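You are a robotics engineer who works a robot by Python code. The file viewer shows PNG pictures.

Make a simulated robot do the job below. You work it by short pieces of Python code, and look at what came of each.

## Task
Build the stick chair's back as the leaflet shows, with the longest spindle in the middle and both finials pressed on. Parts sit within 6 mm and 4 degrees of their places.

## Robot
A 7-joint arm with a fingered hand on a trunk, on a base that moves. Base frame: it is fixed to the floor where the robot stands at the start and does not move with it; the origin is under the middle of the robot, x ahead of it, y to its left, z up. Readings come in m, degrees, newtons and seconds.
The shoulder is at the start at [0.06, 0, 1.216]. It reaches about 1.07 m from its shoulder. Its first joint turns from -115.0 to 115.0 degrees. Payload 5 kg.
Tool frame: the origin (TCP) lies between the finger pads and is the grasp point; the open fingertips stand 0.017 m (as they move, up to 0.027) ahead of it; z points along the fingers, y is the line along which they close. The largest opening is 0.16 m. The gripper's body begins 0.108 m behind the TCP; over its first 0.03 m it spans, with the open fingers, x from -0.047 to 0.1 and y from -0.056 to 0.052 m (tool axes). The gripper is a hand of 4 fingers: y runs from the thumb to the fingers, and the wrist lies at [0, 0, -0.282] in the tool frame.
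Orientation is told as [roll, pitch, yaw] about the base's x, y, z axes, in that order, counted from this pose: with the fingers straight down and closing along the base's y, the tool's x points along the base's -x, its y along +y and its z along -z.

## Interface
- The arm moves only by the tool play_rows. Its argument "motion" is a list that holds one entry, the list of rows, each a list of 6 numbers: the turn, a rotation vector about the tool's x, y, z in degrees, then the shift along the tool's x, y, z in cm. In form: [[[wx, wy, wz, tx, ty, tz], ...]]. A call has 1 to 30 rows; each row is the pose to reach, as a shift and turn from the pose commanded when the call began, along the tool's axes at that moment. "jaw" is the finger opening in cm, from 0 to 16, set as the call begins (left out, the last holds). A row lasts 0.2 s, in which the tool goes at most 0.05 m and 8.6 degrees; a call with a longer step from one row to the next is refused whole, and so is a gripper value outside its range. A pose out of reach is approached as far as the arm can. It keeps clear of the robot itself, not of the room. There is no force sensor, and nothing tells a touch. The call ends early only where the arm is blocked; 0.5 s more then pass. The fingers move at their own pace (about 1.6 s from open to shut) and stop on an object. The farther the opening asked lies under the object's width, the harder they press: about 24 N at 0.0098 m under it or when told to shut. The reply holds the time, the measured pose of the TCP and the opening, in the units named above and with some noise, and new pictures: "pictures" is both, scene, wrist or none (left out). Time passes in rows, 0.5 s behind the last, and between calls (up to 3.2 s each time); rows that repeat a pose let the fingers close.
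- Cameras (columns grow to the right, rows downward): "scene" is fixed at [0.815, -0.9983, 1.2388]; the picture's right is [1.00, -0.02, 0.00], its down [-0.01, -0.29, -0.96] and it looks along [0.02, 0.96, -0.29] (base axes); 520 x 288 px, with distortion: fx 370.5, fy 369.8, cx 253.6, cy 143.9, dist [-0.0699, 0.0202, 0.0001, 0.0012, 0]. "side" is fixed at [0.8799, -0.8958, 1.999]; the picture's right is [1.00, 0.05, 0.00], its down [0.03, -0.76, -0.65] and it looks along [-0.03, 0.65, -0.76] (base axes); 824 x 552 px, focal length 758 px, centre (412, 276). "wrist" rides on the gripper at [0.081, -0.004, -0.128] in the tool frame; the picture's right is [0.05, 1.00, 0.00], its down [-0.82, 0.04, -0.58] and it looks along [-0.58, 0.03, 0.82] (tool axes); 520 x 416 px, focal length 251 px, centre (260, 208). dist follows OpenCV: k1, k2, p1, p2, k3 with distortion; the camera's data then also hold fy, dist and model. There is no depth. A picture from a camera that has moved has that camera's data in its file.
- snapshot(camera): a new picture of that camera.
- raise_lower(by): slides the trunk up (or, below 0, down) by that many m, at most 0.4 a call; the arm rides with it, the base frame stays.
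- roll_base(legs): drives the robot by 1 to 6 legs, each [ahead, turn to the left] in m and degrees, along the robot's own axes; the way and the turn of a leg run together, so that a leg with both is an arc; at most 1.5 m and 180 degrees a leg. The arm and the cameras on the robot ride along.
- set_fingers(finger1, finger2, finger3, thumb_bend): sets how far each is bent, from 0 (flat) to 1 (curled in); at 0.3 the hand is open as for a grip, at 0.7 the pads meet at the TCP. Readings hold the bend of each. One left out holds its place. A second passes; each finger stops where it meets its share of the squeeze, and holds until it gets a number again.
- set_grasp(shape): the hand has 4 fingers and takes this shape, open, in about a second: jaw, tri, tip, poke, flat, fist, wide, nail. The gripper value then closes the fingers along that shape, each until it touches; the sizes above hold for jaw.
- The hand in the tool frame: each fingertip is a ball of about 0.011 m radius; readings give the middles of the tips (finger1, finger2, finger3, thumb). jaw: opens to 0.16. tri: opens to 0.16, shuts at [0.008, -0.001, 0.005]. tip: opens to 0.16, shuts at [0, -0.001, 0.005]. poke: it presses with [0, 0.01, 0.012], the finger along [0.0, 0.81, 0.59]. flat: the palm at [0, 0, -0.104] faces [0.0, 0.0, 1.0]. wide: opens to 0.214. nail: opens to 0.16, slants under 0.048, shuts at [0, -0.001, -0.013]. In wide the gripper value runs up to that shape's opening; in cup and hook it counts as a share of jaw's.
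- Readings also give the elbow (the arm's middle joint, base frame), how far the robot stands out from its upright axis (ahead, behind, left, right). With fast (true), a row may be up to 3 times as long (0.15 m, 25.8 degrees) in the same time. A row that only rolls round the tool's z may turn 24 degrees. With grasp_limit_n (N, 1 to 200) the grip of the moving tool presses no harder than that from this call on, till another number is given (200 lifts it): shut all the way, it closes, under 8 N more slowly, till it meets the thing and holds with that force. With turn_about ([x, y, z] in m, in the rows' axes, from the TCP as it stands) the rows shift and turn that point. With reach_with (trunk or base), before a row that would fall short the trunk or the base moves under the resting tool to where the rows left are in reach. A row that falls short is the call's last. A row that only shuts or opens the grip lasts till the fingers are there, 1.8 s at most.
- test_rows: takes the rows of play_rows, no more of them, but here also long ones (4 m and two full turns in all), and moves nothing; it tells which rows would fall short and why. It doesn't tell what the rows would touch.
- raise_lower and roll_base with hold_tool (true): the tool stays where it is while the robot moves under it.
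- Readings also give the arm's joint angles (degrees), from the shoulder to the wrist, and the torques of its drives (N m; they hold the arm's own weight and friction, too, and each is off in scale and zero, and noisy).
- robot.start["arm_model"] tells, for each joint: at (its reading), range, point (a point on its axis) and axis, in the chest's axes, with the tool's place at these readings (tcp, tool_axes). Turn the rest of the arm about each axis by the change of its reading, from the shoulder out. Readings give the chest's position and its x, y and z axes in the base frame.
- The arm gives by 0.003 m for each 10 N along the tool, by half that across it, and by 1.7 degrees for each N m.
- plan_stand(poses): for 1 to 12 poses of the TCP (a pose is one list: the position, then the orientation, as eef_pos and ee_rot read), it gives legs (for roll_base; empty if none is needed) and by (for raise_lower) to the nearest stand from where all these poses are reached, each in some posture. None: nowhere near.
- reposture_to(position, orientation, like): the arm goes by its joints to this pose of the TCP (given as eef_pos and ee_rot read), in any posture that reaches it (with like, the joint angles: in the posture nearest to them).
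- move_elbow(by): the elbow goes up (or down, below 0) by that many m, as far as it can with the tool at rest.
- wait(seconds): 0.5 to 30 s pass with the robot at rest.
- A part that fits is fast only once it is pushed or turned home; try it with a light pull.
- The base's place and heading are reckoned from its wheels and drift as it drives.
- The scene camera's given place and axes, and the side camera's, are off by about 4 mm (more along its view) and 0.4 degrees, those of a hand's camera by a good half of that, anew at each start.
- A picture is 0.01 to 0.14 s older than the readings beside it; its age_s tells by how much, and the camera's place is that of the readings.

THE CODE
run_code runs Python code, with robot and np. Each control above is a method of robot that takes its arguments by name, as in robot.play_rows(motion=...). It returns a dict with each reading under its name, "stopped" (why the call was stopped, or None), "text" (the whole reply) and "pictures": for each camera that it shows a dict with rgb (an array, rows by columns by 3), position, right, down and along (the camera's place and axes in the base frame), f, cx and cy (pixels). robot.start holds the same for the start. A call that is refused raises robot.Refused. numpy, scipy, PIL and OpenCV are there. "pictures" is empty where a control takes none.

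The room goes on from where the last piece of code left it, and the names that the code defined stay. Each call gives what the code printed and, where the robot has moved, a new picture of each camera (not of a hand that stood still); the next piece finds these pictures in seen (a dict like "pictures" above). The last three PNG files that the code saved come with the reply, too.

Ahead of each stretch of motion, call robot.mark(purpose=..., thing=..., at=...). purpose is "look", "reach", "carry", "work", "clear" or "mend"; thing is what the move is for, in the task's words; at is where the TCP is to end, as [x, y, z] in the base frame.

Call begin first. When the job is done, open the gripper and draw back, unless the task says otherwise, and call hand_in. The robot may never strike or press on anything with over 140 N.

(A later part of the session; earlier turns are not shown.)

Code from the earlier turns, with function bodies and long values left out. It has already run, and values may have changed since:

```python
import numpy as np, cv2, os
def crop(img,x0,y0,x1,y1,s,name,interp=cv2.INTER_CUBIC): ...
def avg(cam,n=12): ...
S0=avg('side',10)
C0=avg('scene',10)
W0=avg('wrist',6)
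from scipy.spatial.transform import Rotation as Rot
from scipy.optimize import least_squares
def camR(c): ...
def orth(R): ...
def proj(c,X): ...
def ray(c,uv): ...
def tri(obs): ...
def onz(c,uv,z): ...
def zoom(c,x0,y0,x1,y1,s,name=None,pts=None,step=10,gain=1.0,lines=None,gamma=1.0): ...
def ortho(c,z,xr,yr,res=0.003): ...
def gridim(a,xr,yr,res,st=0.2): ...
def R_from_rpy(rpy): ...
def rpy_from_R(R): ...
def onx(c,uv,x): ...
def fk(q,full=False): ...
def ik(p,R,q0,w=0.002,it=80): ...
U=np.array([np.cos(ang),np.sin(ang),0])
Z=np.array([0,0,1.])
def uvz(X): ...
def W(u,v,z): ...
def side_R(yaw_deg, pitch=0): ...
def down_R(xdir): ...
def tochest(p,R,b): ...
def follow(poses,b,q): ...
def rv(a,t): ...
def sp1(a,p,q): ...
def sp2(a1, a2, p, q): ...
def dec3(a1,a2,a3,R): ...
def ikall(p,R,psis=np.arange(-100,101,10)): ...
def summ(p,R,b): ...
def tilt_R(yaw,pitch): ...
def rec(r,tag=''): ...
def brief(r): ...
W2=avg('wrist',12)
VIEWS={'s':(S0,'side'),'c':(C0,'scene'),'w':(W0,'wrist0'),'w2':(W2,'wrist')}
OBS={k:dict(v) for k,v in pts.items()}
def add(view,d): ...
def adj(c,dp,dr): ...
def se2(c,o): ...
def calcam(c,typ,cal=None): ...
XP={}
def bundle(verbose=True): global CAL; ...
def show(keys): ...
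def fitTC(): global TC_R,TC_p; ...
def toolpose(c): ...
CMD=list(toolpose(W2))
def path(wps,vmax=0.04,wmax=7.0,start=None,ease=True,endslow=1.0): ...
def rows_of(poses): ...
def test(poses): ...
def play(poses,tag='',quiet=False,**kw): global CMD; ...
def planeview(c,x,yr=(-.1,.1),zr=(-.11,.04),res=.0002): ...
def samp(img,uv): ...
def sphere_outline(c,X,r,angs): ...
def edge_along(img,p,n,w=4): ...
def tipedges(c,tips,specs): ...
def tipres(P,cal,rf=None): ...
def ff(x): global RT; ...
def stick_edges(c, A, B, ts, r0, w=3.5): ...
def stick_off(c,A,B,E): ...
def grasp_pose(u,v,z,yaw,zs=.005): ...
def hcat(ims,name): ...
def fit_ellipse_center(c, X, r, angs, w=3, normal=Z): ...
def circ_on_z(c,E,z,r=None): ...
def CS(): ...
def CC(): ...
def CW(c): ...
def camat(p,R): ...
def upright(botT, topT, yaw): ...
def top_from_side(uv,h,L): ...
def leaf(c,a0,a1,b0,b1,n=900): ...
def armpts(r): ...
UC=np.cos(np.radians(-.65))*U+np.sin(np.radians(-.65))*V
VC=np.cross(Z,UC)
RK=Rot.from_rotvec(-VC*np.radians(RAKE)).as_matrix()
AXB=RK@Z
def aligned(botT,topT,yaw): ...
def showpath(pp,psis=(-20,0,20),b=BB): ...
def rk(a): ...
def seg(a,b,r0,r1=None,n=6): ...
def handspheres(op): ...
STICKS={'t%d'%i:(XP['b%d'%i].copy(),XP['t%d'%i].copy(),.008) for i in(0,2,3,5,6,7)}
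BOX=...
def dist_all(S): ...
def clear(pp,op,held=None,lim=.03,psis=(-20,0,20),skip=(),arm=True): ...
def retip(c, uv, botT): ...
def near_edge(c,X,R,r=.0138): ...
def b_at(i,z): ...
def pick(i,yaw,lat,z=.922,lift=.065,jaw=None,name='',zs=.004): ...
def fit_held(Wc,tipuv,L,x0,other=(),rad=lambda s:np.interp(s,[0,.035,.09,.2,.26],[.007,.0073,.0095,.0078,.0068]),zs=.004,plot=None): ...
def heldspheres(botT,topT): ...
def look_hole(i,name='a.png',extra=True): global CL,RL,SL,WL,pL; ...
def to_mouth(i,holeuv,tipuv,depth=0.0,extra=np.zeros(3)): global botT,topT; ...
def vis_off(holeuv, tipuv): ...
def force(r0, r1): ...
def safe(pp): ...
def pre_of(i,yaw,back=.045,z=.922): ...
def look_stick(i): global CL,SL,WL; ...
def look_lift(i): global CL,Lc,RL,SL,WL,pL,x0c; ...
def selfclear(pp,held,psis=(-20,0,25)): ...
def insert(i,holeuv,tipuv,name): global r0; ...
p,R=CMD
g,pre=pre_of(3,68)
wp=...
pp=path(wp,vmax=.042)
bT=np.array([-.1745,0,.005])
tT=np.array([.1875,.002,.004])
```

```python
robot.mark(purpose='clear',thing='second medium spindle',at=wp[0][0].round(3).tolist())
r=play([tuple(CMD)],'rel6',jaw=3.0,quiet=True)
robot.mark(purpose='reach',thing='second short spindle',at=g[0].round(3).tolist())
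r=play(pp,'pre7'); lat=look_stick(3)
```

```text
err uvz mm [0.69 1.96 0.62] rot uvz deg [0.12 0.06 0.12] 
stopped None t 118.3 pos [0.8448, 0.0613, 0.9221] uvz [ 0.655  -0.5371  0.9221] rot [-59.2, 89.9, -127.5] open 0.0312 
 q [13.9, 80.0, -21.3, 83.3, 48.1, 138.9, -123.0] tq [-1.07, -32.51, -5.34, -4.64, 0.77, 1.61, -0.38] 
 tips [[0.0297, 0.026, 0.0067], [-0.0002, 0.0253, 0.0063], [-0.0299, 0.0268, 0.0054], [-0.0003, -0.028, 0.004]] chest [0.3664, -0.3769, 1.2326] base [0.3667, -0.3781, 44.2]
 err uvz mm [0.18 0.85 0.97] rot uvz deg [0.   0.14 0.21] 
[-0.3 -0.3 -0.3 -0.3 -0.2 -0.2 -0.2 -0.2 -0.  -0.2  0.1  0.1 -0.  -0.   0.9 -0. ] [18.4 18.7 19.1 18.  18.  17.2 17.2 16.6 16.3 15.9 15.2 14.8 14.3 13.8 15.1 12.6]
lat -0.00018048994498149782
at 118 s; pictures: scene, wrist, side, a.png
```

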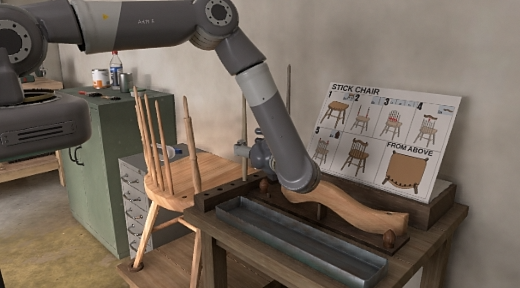

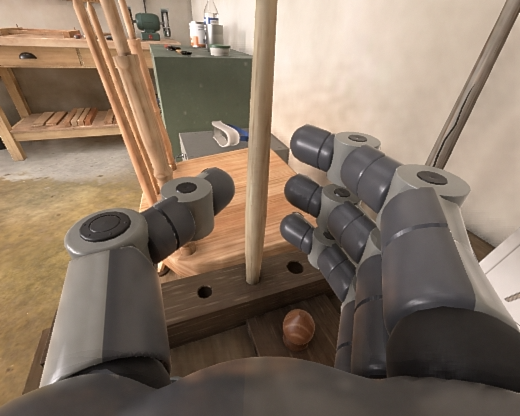

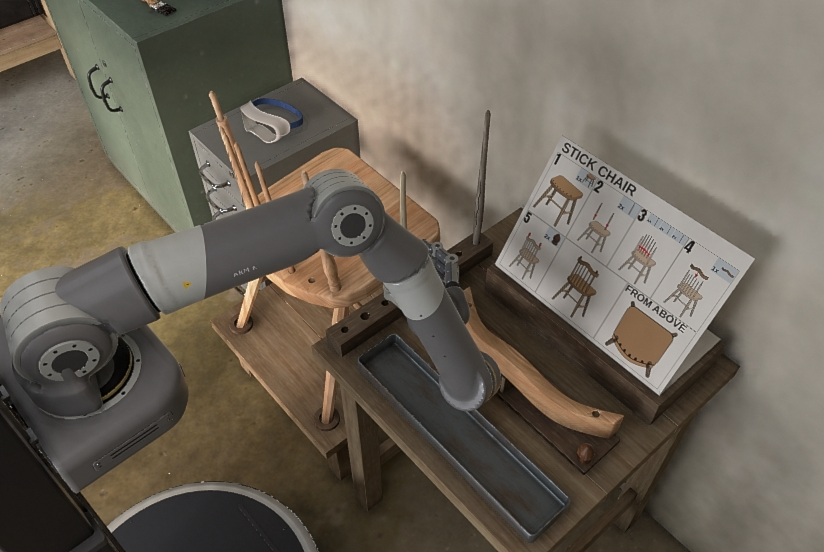

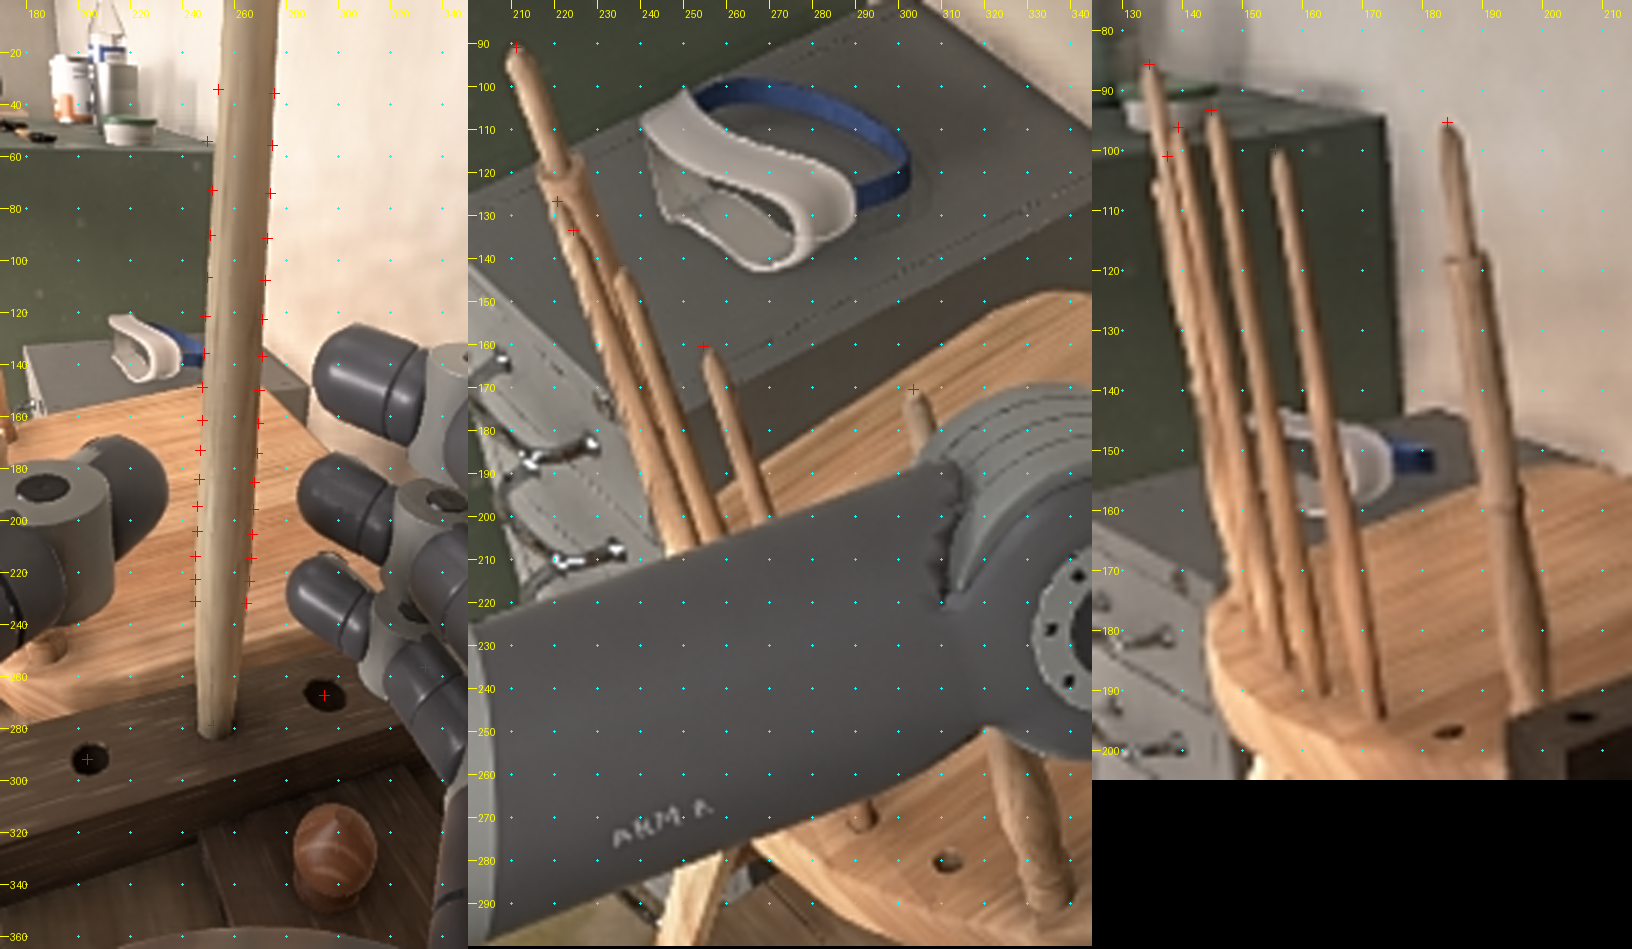

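```python
WF0=WL
r=pick(3,68,lat)
robot.mark(purpose='carry',thing='second short spindle',at=W(.575,-.26,.83).round(3).tolist())
r=play(path([(CMD[0]+Z*.06,CMD[1])],vmax=.02),'lift7'); look_lift(3)
```

```text
err uvz mm [0.06 0.4  1.67] rot uvz deg [ 0.04  0.1  -0.  ] 
stick in tool [-0.0017 -0.0001  0.0045]
 err uvz mm [-0.04 -0.05  1.66] rot uvz deg [ 0.03  0.09 -0.01] 
0.0138 [[0.0306, 0.0142, 0.006], [-0.0008, 0.0153, 0.0061], [-0.0301, 0.0158, 0.0061], [0.0003, -0.0199, 0.0044]]
stopped None t 122.3 pos [0.8265, 0.1032, 0.9824] uvz [ 0.6706 -0.4941  0.9824] rot [-30.3, 89.9, -98.8] open 0.013 
 q [7.8, 71.4, -22.5, 91.2, 52.7, 136.9, -119.2] tq [-0.41, -31.35, -5.0, -5.35, 0.76, 1.95, -0.38] 
 tips [[0.0306, 0.0142, 0.006], [-0.0008, 0.0153, 0.0061], [-0.0301, 0.0158, 0.0061], [-0.0002, -0.0184, 0.0027]] chest [0.3666, -0.3774, 1.2308] base [0.3667, -0.378, 44.2]
 err uvz mm [-0.49  1.47  1.59] rot uvz deg [-0.04  0.24 -0.02] 
[401.9146 144.4516]
[403.4318 282.2368]
[243.4732  57.1708]
[244.4703 172.8675]
[[250.2183 337.3504]]
at 122 s; pictures: scene, wrist, side, a.png
```

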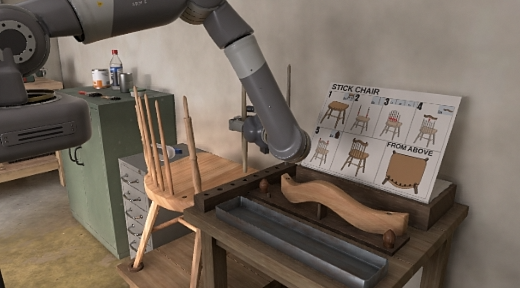

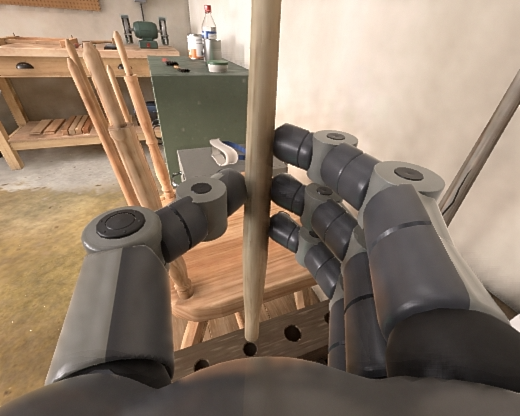

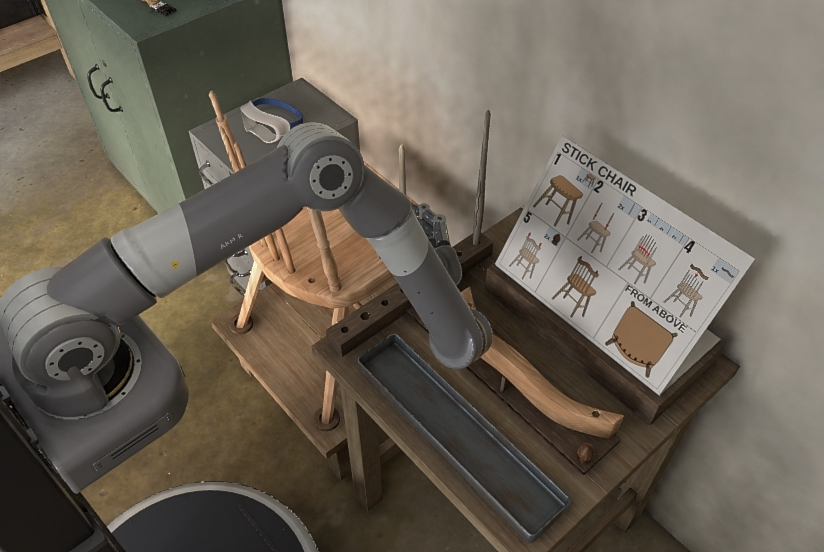

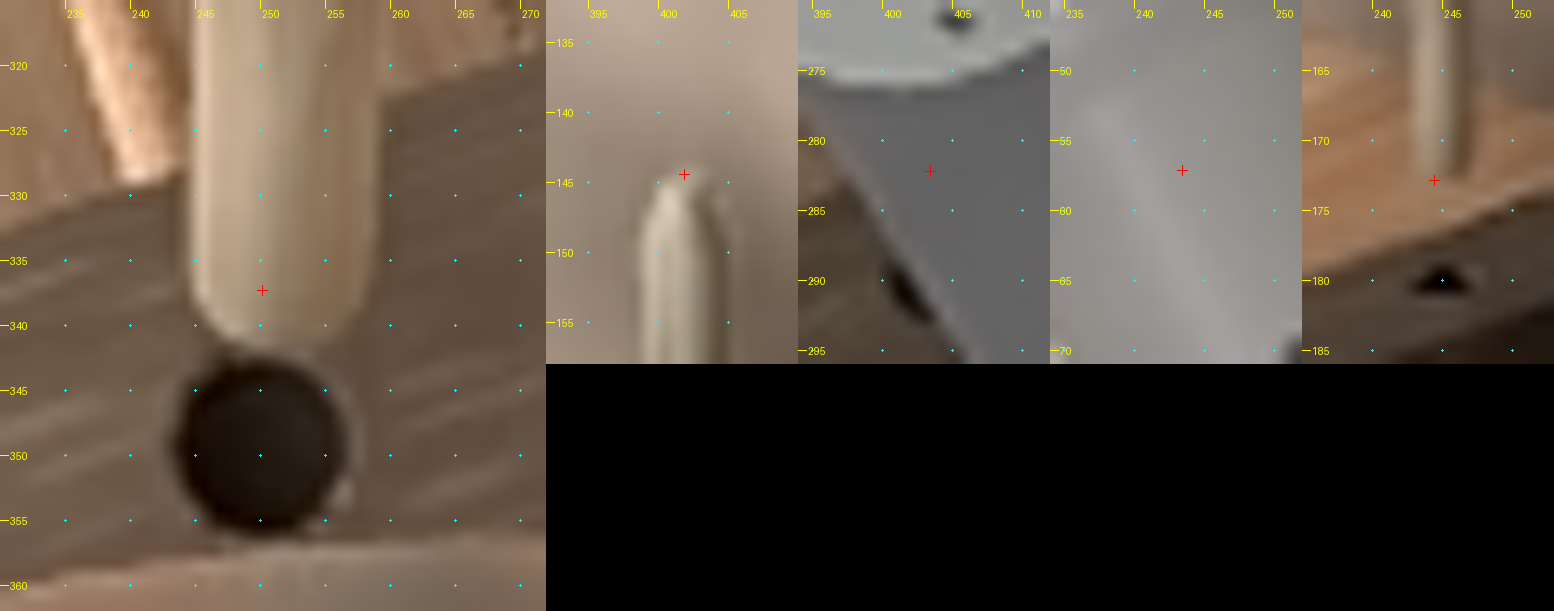

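```python
botT,topT=fit_held(WL,(251.3,335.6),Lc,x0c+.001,[(CC(),'b',(244.9,172.5)),(CS(),'t',(401.6,143.9))])
del STICKS['t3']
Rh=aligned(botT,topT,22); hov=(XP['h5']+AXB*.005-Rh@botT-W(0,.0012,0),Rh); print(uvz(hov[0]))
wp=[(W(.56,-.46,.98),side_R(69)),(W(.502,-.37,.96),side_R(66)),(W(.505,-.295,.925),side_R(52)),(hov[0]-Rh[:,2]*.03+Z*.03,rk(3)@side_R(32)),hov]
pp=path(wp,vmax=.036,wmax=6,endslow=.6); print(len(pp)); safe(pp+[(hov[0]-AXB*.045,Rh)]); clear(pp+[(hov[0]-AXB*.042,Rh)],.012,heldspheres(botT,topT),lim=.035); sc=selfclear(pp,heldspheres(botT,topT)); print(sc); showpath(pp[-8:])
```

```text
bot [-0.1747  0.0011  0.0059] top [ 0.1872 -0.0015  0.0024] res [-0.4 -0.2  0.1  0.7 -0.  -0.5  0.1 -0.7 -0.1 -0.1  0.1  0.2  0.3  0.1  0.4 -0.   0.1  0.1  0.1  0.3  0.2  0.4  0.1 -0.4 -0.5 -0.7 -1.   0.4]
[ 0.5708 -0.2612  0.8532]
16
clear: held-seat -8mm@16, hand-P6 8mm@16, hand-S4 14mm@16, held-rack 20mm@3
0.1091247285692156
[ 0.504 -0.31   0.936] 57 -20:[ 130   67  152 -159] | 0:[ 130   75  123 -149] | 20:[ 130   79   99 -144]
[ 0.506 -0.293  0.922] 51 -20:[ 131   71  163 -166] | 0:[ 131   81  133 -157] | 20:[ 131   85  110 -154]
[ 0.514 -0.284  0.909] 45 0:[ 131   85  144 -163] | 20:[ 131   88  122 -161]
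[ 0.526 -0.279  0.897] 39 0:[ 128   90  153 -166] | 20:[ 128   91  133 -167]
[ 0.541 -0.274  0.883] 33 -20:[ 125  115  162 -149] | 0:[ 125   99  159 -166] | 20:[ 125   95  143 -171]
[ 0.556 -0.267  0.868] 27 -20:[ 121  139  149 -133] | 0:[ 121  113  157 -159]
[ 0.568 -0.262  0.856] 23 -20:[ 117  153  141 -126] | 0:[ 117  126  153 -153] | 20:[ 117  106  154 -172]
[ 0.571 -0.261  0.853] 22 -20:[ 115  156  139 -124] | 0:[ 115  129  152 -151] | 20:[ 115  108  154 -171]
at 122 s; pictures: scene, wrist, side
```

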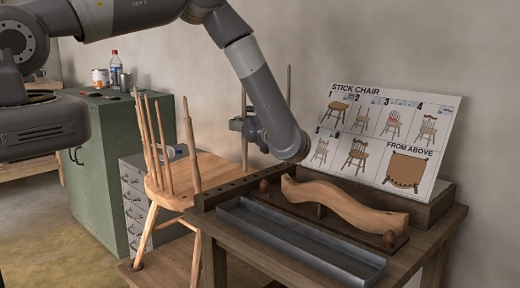

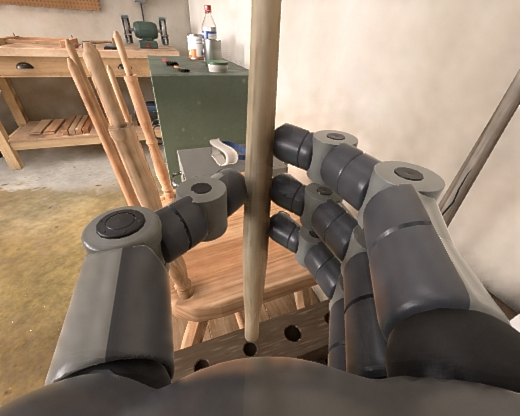

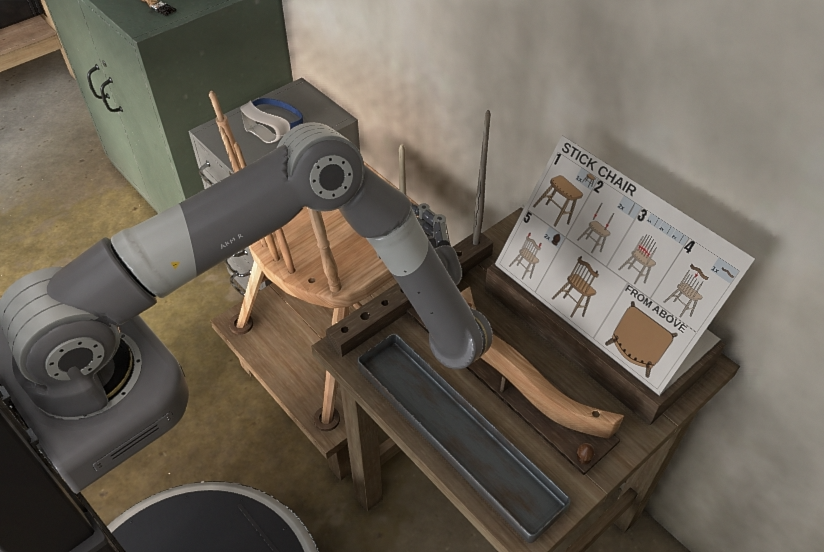

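```python
r=play(pp,'carry7'); CURH='h5'; look_hole(5)
```

```text
stopped None t 126.0 pos [0.5931, 0.204, 0.8528] uvz [ 0.5706 -0.2603  0.8528] rot [159.3, 84.9, 44.8] open 0.0131 
 q [-14.6, 87.7, 12.4, 114.2, 106.8, 154.0, -172.3] tq [-0.27, -26.46, 1.96, 1.81, -0.36, 0.45, -0.3] 
 tips [[0.0306, 0.0142, 0.006], [-0.0008, 0.0153, 0.0061], [-0.0301, 0.0158, 0.0061], [-0.0002, -0.0184, 0.0027]] chest [0.3673, -0.3767, 1.2241] base [0.3667, -0.3781, 44.2]
 err uvz mm [0.19 1.71 0.66] rot uvz deg [ 0.19 -0.23  0.19] 
tip [ 0.5928 -0.2574  0.6804] hole [ 0.5925 -0.2585  0.6747] along 0.005667364770612927 tilt [-0.23 -0.21]
px [[251.4116 335.6694]
 [251.956  339.7852]]
at 126 s; pictures: scene, wrist, side, a.png
```

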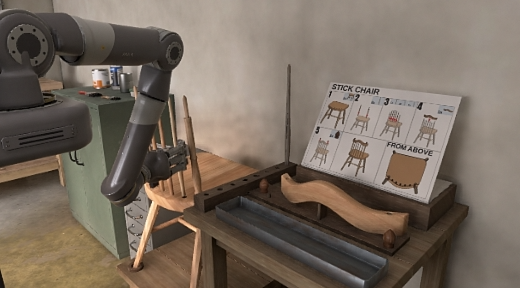

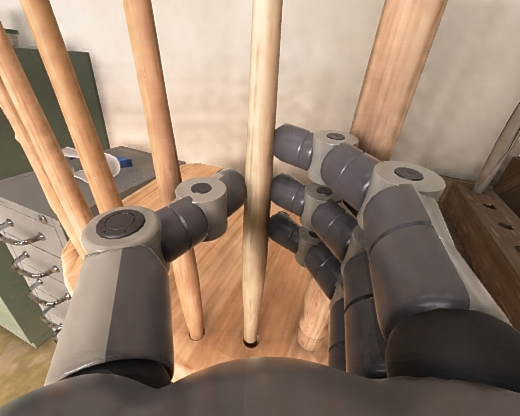

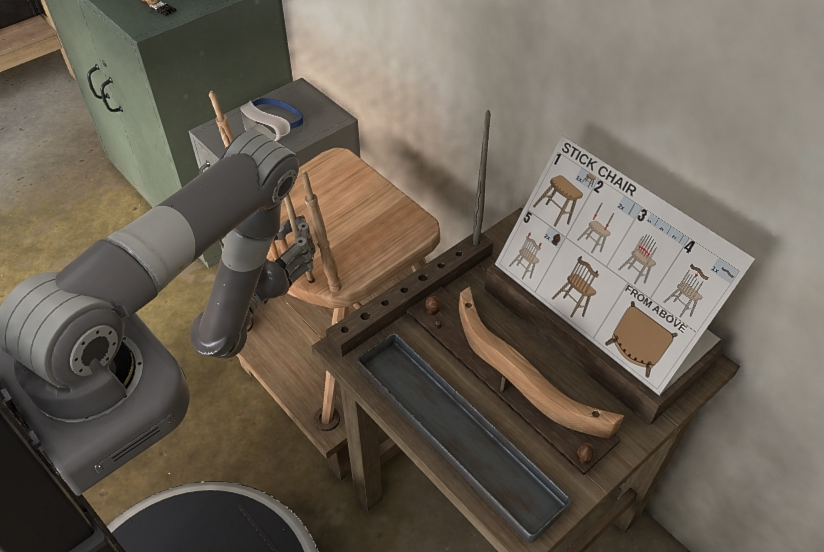

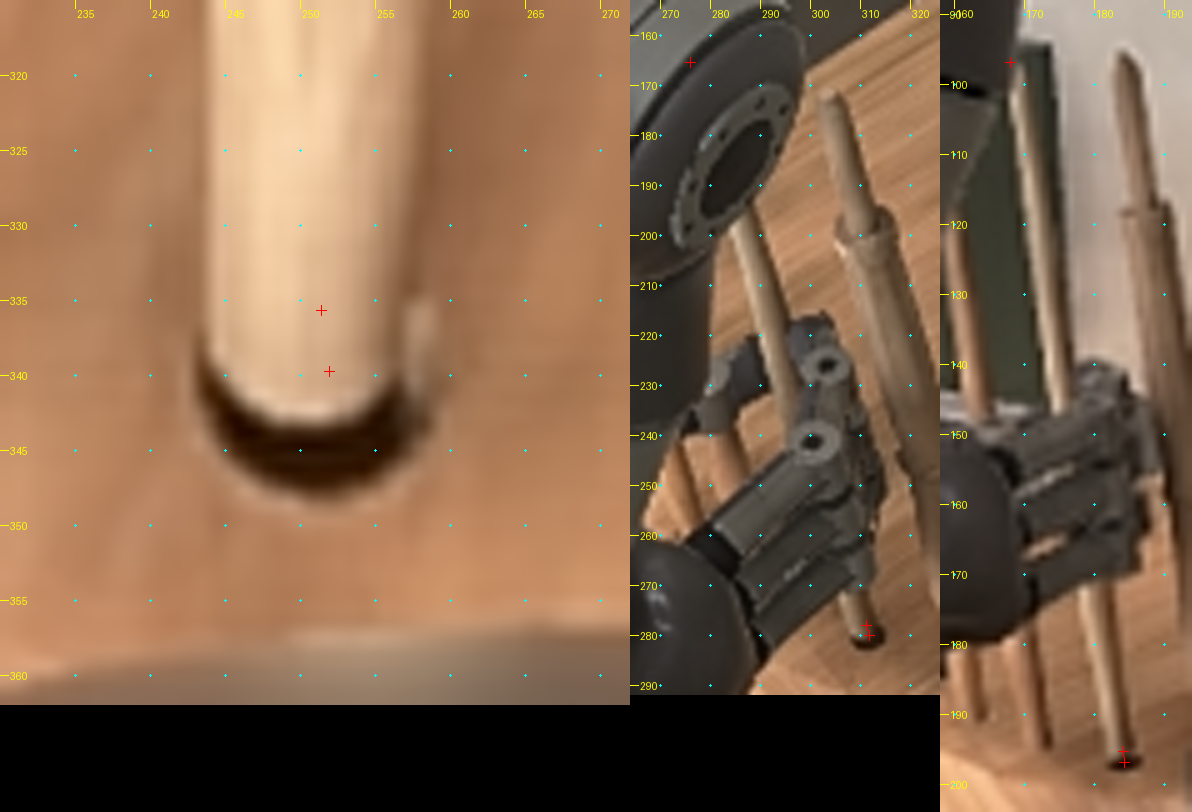

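```python
insert(5,(250.9,340.5),(250.4,336.9),'second short spindle')
```

```text
off [-0.0005 -0.0009 -0.    ] hgt 0.005681996028053537
 err uvz mm [-0.19  2.33 -1.  ] rot uvz deg [ 0.13 -0.17  0.15] 
F [-0.2 -0.8  1.1]
[[0.0306, 0.0142, 0.006], [-0.0008, 0.0153, 0.0061], [-0.0301, 0.0158, 0.0061], [-0.0002, -0.0184, 0.0027]]
 err uvz mm [0.38 1.94 5.31] rot uvz deg [ 0.24 -0.34  0.21] 
F [-0.3  0.3 12.4] 0.0131
depth -0.03455541073892996
at 129 s; pictures: scene, wrist, side, a.png
```

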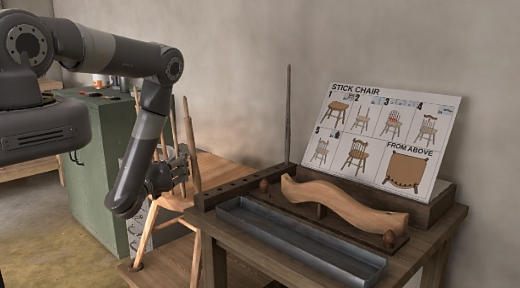

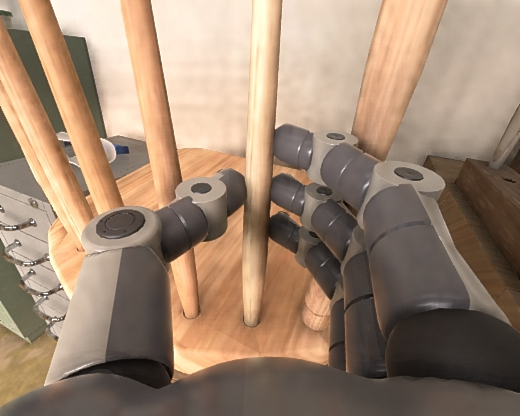

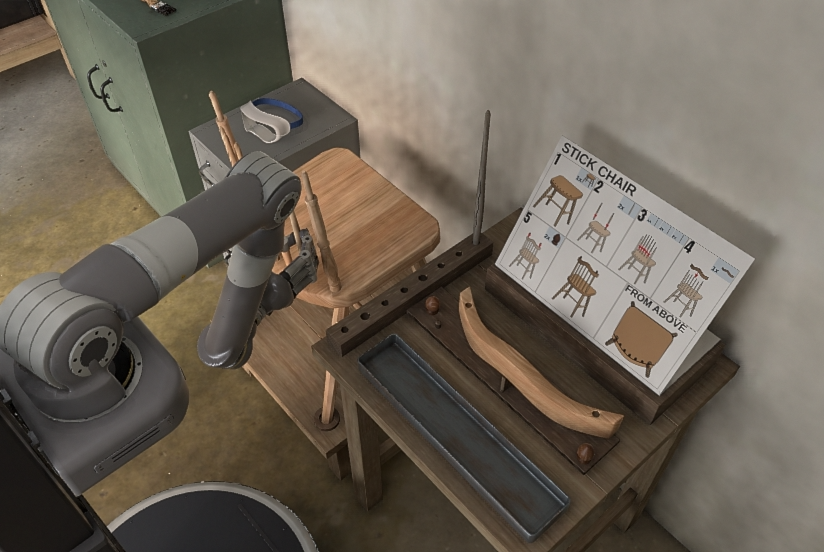

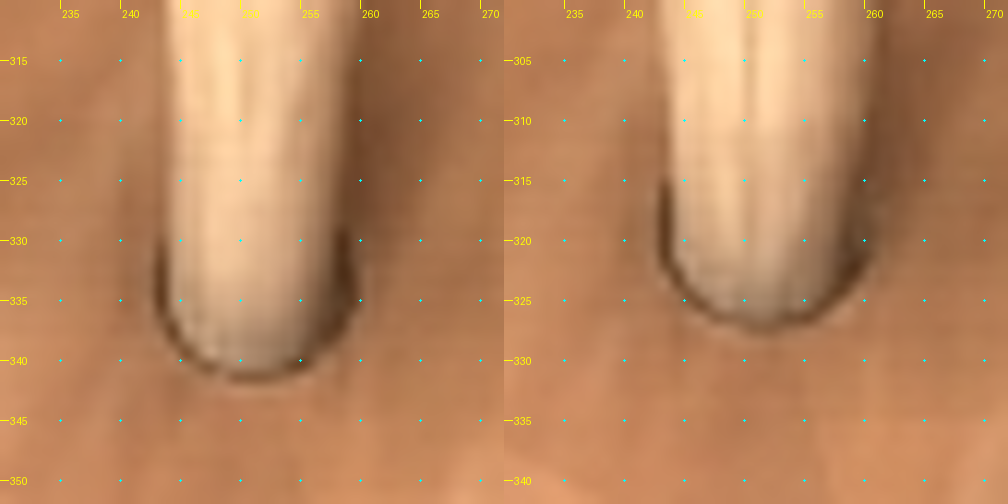

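```python
STICKS['S5']=(XP['h5'].copy(),XP['h5']+AXB*.327,.009)
hcat([zoom(S0,575,395,635,450,13,step=5,gamma=.8),zoom(C0,378,200,418,245,16,step=5,gamma=.8)],'a.png')
hcat([zoom(S0,450,280,490,340,13,step=5,gamma=.8),zoom(C0,275,165,310,208,16,step=5,gamma=.8),zoom(W0,255,270,300,335,12,step=5,gamma=.8)],'b.png')
zoom(W2,145,150,345,225,8,'c.png',step=10,gamma=.8)
show(['rh0','rh1','railA','railB','f0','f1','plate'])
```

```text
rh0 [ 0.7293 -0.6197  0.8074] [1.  1.9 1.9]
rh1 [ 0.7256 -0.9482  0.8074] [1.4 1.4 1.8]
railA [ 0.7656 -0.5863  0.8076] [0.5 1.4 2.1]
railB [ 0.7622 -0.9832  0.8058] [1.5 1.5 2.1]
f0 [ 0.6967 -0.5499  0.7717] [0.9 1.1 1.7]
f1 [ 0.6726 -0.9769  0.7716] [1.5 1.5 1.8]
plate [ 0.653  -0.9962  0.7424] [1.9 3.  3.9]
at 129 s; pictures: a.png, b.png, c.png
```

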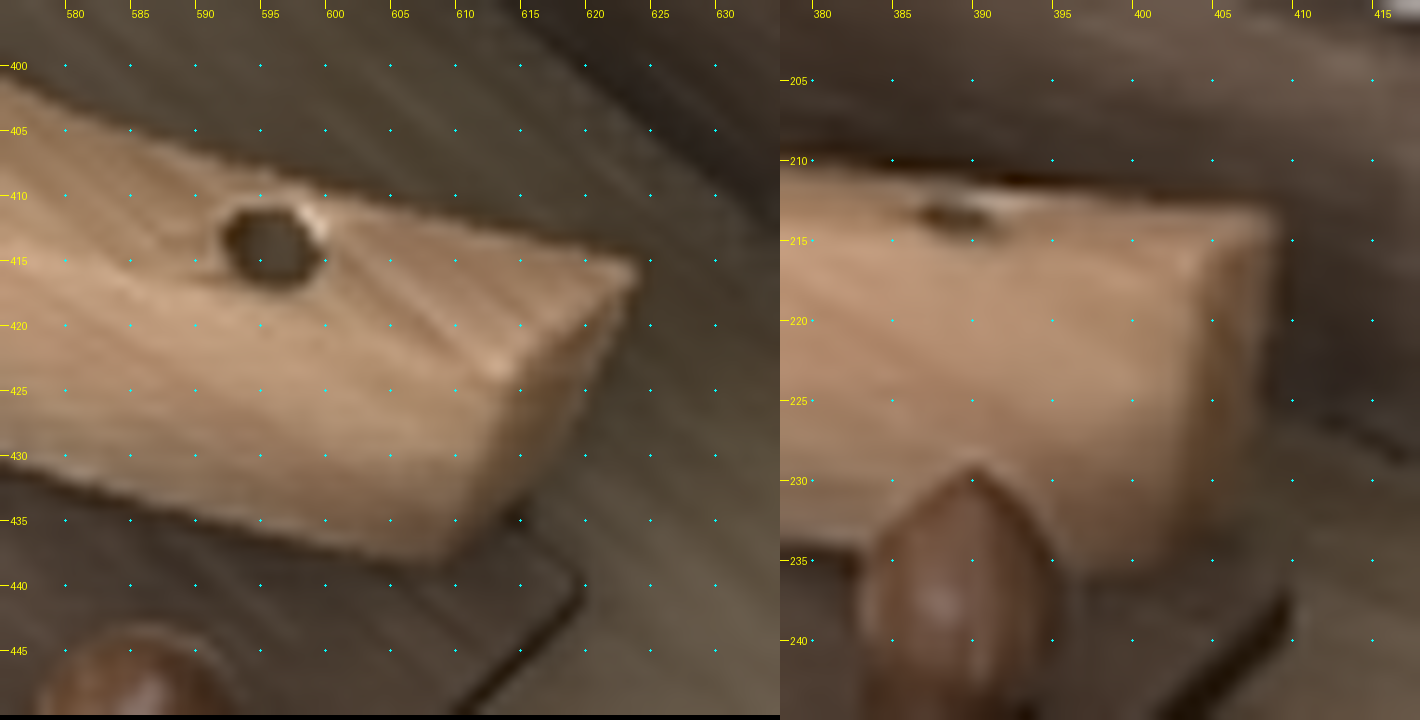

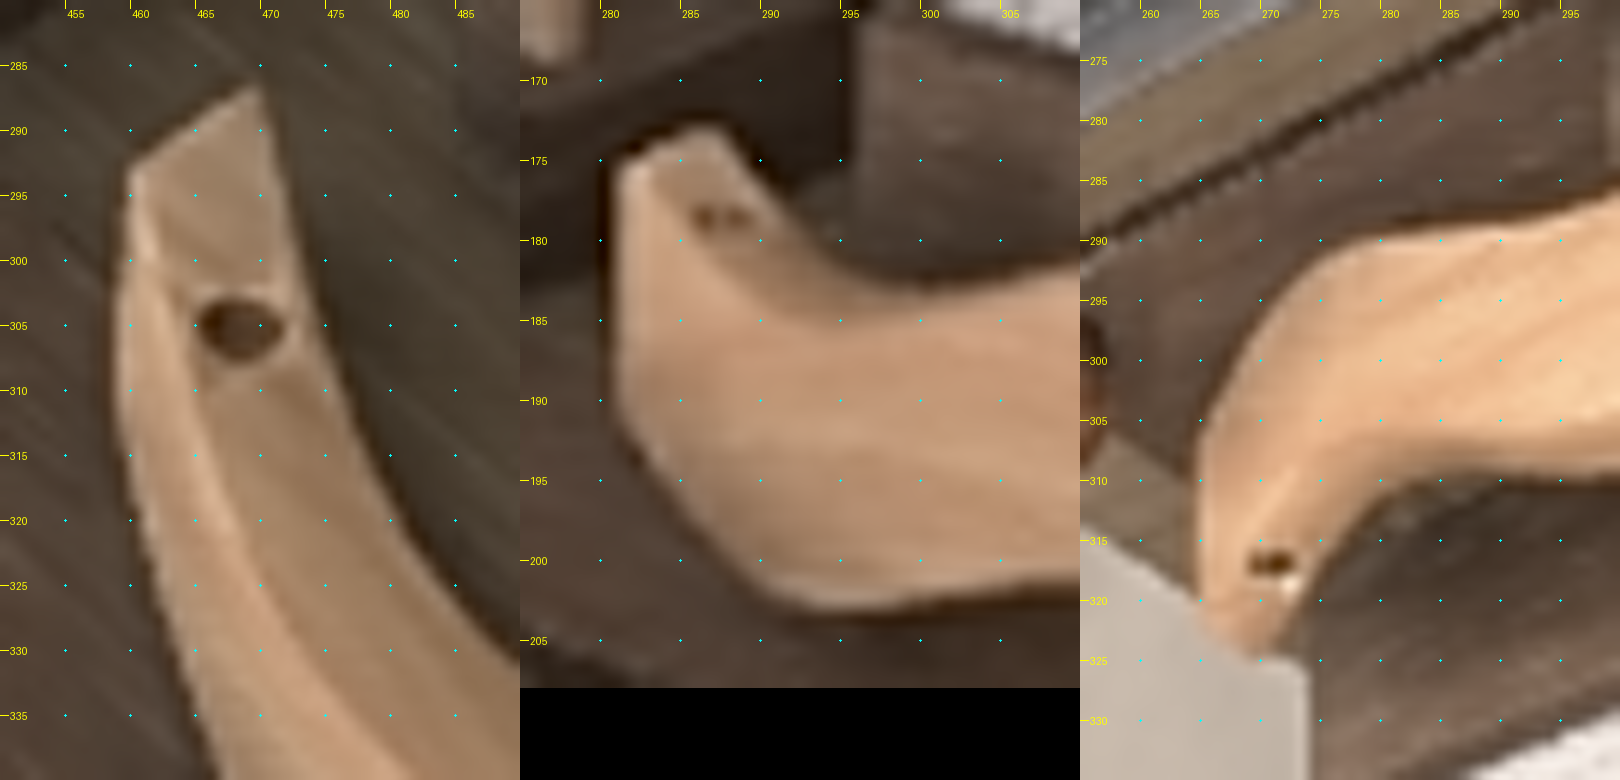

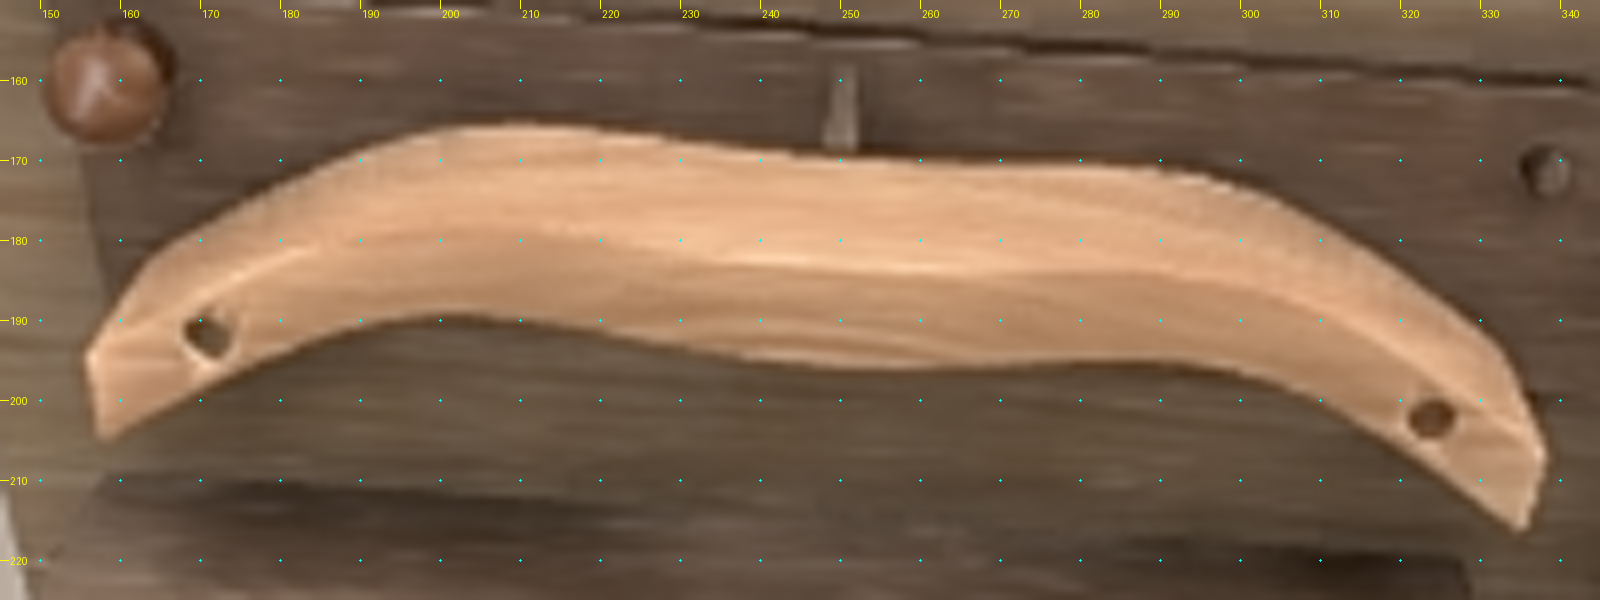

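```python
def rail_local(a,side,top,prm):
    s,T,Hh,Rr,a1,pw=prm
    n=-s*(1-(a/.1644)**2)+side*T/2; h=Rr*np.where(np.abs(a)<a1,.5+.5*np.cos(np.pi*np.minimum(np.abs(a)/a1,1)**pw),0)-(0 if top else Hh)
    return np.stack([n,a,h],-1)
def rail_world(L,pose):
    o,R=pose; return o+L@R.T
R_ch=np.c_[UC,VC,Z]
def mkpose(x,o0,R0): return o0+W(*x[:3]),Rot.from_rotvec(W(*np.radians(x[3:6]))).as_matrix()@R0
o0=(XP['rh0']+XP['rh1'])/2
x=np.r_[np.zeros(6),.0495,.028,.058,.045,.15,1.]
aa=np.arange(-.185,.186,.01); cams=[(S0,CS()),(C0,CC()),(W2,CW(W2))]
for it,w in enumerate((4,2.5,2)):
    pose=mkpose(x,o0,R_ch); ED=[]
    for im,c in cams:
        for side,top in((1,True),(-1,False)):
            uv=proj(c,rail_world(rail_local(aa,side,top,x[6:]),pose)); tg=proj(c,rail_world(rail_local(aa+.001,side,top,x[6:]),pose))-uv; tg/=np.linalg.norm(tg,axis=1)[:,None]; nn=np.c_[-tg[:,1],tg[:,0]]
            E=np.array([edge_along(im['rgbf'],p,n,w)[0] for p,n in zip(uv,nn)]); ED.append((c,side,top,E,nn))
    def f(x):
        pose=mkpose(x,o0,R_ch); out=[((proj(c,rail_world(rail_local(aa,side,top,x[6:]),pose))-E)*nn).sum(1)/.4 for c,side,top,E,nn in ED]
        for k,a in(('rh0',.1644),('rh1',-.1644)):
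            X=rail_world(rail_local(np.array([a]),0,True,x[6:]),pose)
            for v,uv in OBS[k].items(): out.append((proj(calcam(*VIEWS[v]),X)[0]-uv[:2])/.3)
        out.append([(x[6]-.0495)/.001]); return np.concatenate(out)
    s=least_squares(f,x,x_scale=np.r_[[.001]*3,[.3]*3,[.001]*5,.05],loss='soft_l1'); x=s.x
sd=np.sqrt(np.diag(np.linalg.inv(s.jac.T@s.jac))); print(x,sd,np.abs(s.fun).mean(),sep='\n')
RP=x[6:].copy(); RPOSE=mkpose(x,o0,R_ch)
def rail_lines(c,pose):
    a=np.linspace(-.198,.198,41); return [proj(c,rail_world(rail_local(a,sd_,tp,RP),pose)) for sd_ in(1,-1) for tp in(True,False)]
hcat([zoom(S0,450,280,635,450,5,lines=rail_lines(CS(),RPOSE),step=0),zoom(C0,275,165,418,245,6,lines=rail_lines(CC(),RPOSE),step=0)],'a.png')
print(uvz(rail_world(rail_local(np.array([0,.03,.055,.11,.1644]),0,True,RP),RPOSE)))
```

```text
[ 0.0004  0.     -0.0006  0.0534 -0.0336 -0.0252  0.0498  0.0277  0.0528  0.0494  0.139   0.9956]
[0.0004 0.0003 0.0004 0.1262 0.569  0.095  0.0005 0.0006 0.0005 0.0008 0.0019 0.0222]
0.45917539460246737
[[ 0.6781 -0.7834  0.8562]
 [ 0.6801 -0.7534  0.8507]
 [ 0.6843 -0.7285  0.8394]
 [ 0.7017 -0.6736  0.812 ]
 [ 0.7298 -0.6196  0.807 ]]
at 129 s; pictures: a.png
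```

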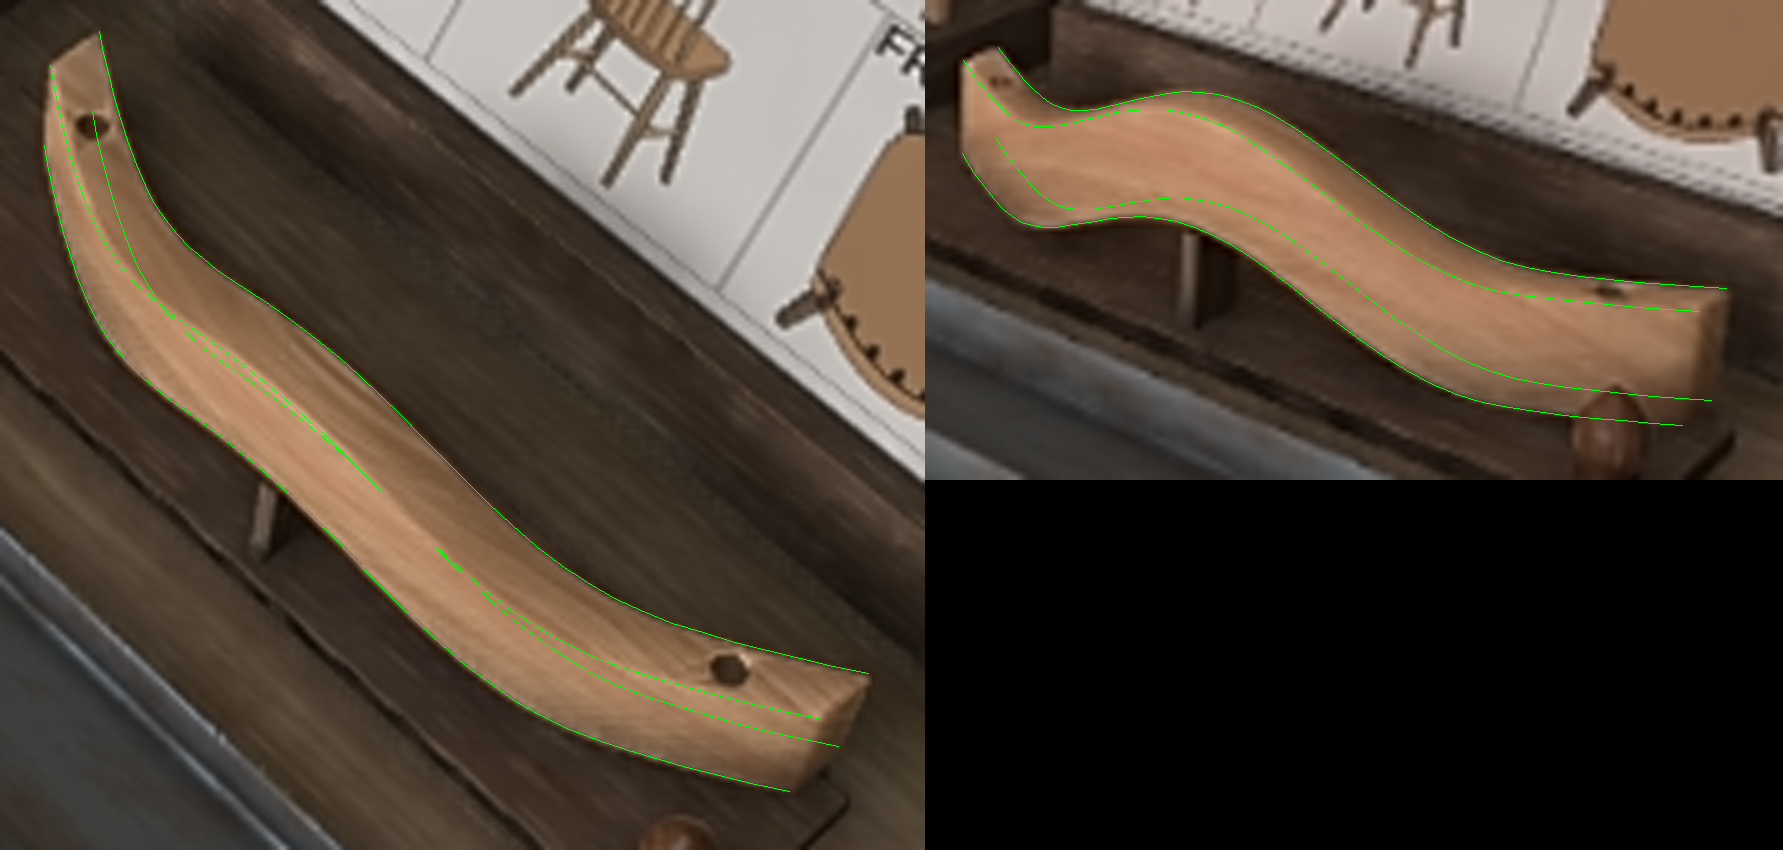

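```python
BOX['rail']=((.66,-.985,.74),(.77,-.58,.858))
Rg=down_R(RPOSE[1][:,1]*np.array([1,1,0]))
mid=rail_world(rail_local(np.array([0.]),0,True,RP),RPOSE)[0]
gR=(mid-Z*.019+UC*.0005,Rg); preR=(gR[0]+Z*.062-W(0,.0016,0),Rg); print(uvz(gR[0]))
p,R=CMD
def pitchU(R,a): return Rot.from_rotvec(-U*np.radians(a)).as_matrix()@R
wp=[(p-R[:,2]*.028+Z*.02,rk(3)@side_R(29)),(W(.515,-.285,.88),side_R(46)),(W(.50,-.36,.93),pitchU(side_R(66),6)),(W(.54,-.52,.97),pitchU(side_R(84),35)),(W(.63,-.71,.96),pitchU(side_R(89),72)),preR]
pp=path(wp,vmax=.042,wmax=7.5); print(len(pp)); test(pp+[gR]); clear(pp,.026,lim=.04,psis=(-15,0,15)); showpath(pp[::2],(0,20))
# later carry
gT=lambda X:gR[1].T@(X-gR[0])
railT=(gT(RPOSE[0]),gR[1].T@RPOSE[1])
HM=(XP['h0']+XP['h6'])/2; R_home=RK@R_ch
def tool_for(height,railT):
    o=HM+AXB*(height+RP[2]); R=R_home@railT[1].T; return o-R@railT[0],R
print(uvz(tool_for(.385,railT)[0]),uvz(tool_for(.30,railT)[0]))
test([pp[3],pp[7],pp[11],gR,(W(.67,-.77,.95),Rg),(W(.62,-.62,1.16),Rg),(W(.55,-.35,1.18),Rg),tool_for(.385,railT),tool_for(.29,railT)])
```

```text
[ 0.6786 -0.7834  0.8372]
21
every row is in reach
fingertips at the last pose, as now bent (base frame): [[1.021, -0.07, 0.832], [1.042, -0.091, 0.832], [1.063, -0.112, 0.832], [1.017, -0.114, 0.835]]
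clear: hand-S5 2mm@0, hand-P6 5mm@0, hand-S4 12mm@0, hand-rail 24mm@20
[ 0.562 -0.267  0.816] 25 0:[ 112  120  154 -155] | 20:[ 112  104  151 -171]
[ 0.528 -0.279  0.855] 38 0:[ 123   91  155 -167] | 20:[ 123   91  135 -167]
[ 0.509 -0.298  0.896] 52 0:[ 128   81  129 -154] | 20:[ 128   83  106 -151]
[ 0.5   -0.357  0.929] 65 0:[ 127   67  105 -136] | 20:[ 127   68   82 -128]
[ 0.51  -0.424  0.953] 75 0:[ 122   54   90 -115] | 20:[ 122   50   69 -103]
[ 0.529 -0.487  0.968] 81 0:[115  41  82 -97] | 20:[115  31  64 -81]
[ 0.555 -0.56   0.97 ] 83 0:[107  30  75 -83] | 20:[107  14  62 -65]
[ 0.588 -0.632  0.967] 84 0:[ 98  17  70 -70] | 20:[ 98  -2  62 -51]
[ 0.626 -0.702  0.961] 86 0:[ 88   3  67 -58] | 20:[ 88 -19  64 -40]
[ 0.662 -0.761  0.927] 88 0:[ 79  -9  62 -45] | 20:[ 79 -35  63 -30]
[ 0.679 -0.785  0.899] -119 0:[ 75 -16  58 -38] | 20:[ 75 -42  61 -24]
[ 0.5248 -0.1473  1.1359] [ 0.5332 -0.1474  1.0513]
every row is in reach
fingertips at the last pose, as now bent (base frame): [[0.479, 0.293, 1.037], [0.5, 0.271, 1.037], [0.521, 0.25, 1.037], [0.475, 0.248, 1.037]]
at 129 s; pictures: scene, wrist, side
```

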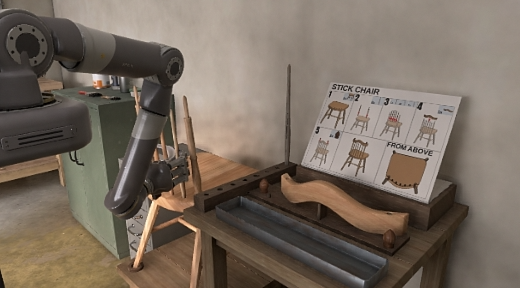

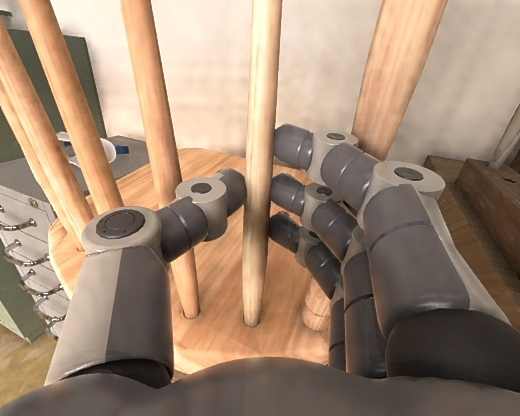

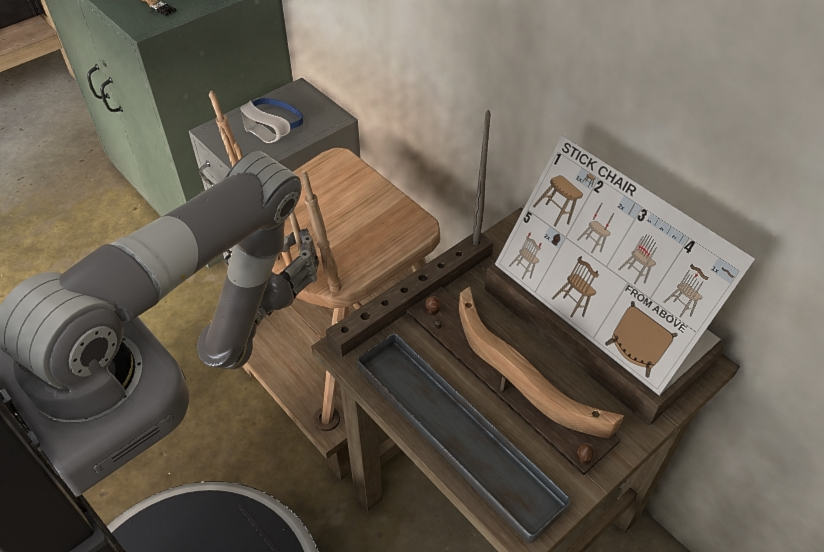

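```python
robot.mark(purpose='clear',thing='second short spindle',at=wp[0][0].round(3).tolist())
r=play([tuple(CMD)],'rel7',jaw=2.7,quiet=True)
robot.mark(purpose='reach',thing='crest rail',at=gR[0].round(3).tolist())
r=play(pp,'preR')
W30=avg('wrist',10); S30=avg('side',5); C30=avg('scene',5)
tops=[STICKS[k][1] for k in STICKS if k[0] in'SP']
zoom(W30,150,0,440,370,3.2,'a.png',lines=rail_lines(CW(W30),RPOSE),pts=proj(CW(W30),[XP['rh1'],XP['f1']]),step=20)
hcat([zoom(S30,200,80,345,300,5,pts=proj(CS(),tops)),zoom(C30,125,75,215,205,8,pts=proj(CC(),tops))],'b.png')
```

```text
err uvz mm [0.59 1.64 1.93] rot uvz deg [ 0.1  -0.08  0.18] 
stopped None t 134.5 pos [1.0309, -0.101, 0.8994] uvz [ 0.6783 -0.7829  0.8994] rot [0.1, 0.1, -47.0] open 0.0271 
 q [-12.3, 81.8, -72.6, 75.1, 50.7, 90.3, -85.5] tq [-1.11, -31.77, -15.51, -2.32, 0.15, 0.18, -0.31] 
 tips [[0.0297, 0.0242, 0.0058], [0.0004, 0.0244, 0.0058], [-0.0303, 0.0235, 0.0062], [-0.0001, -0.0263, 0.0043]] chest [0.3664, -0.3777, 1.2268] base [0.3667, -0.378, 44.2]
 err uvz mm [-0.51  1.08 -0.09] rot uvz deg [0.26 0.07 0.08]
at 134 s; pictures: scene, wrist, side, a.png, b.png
```

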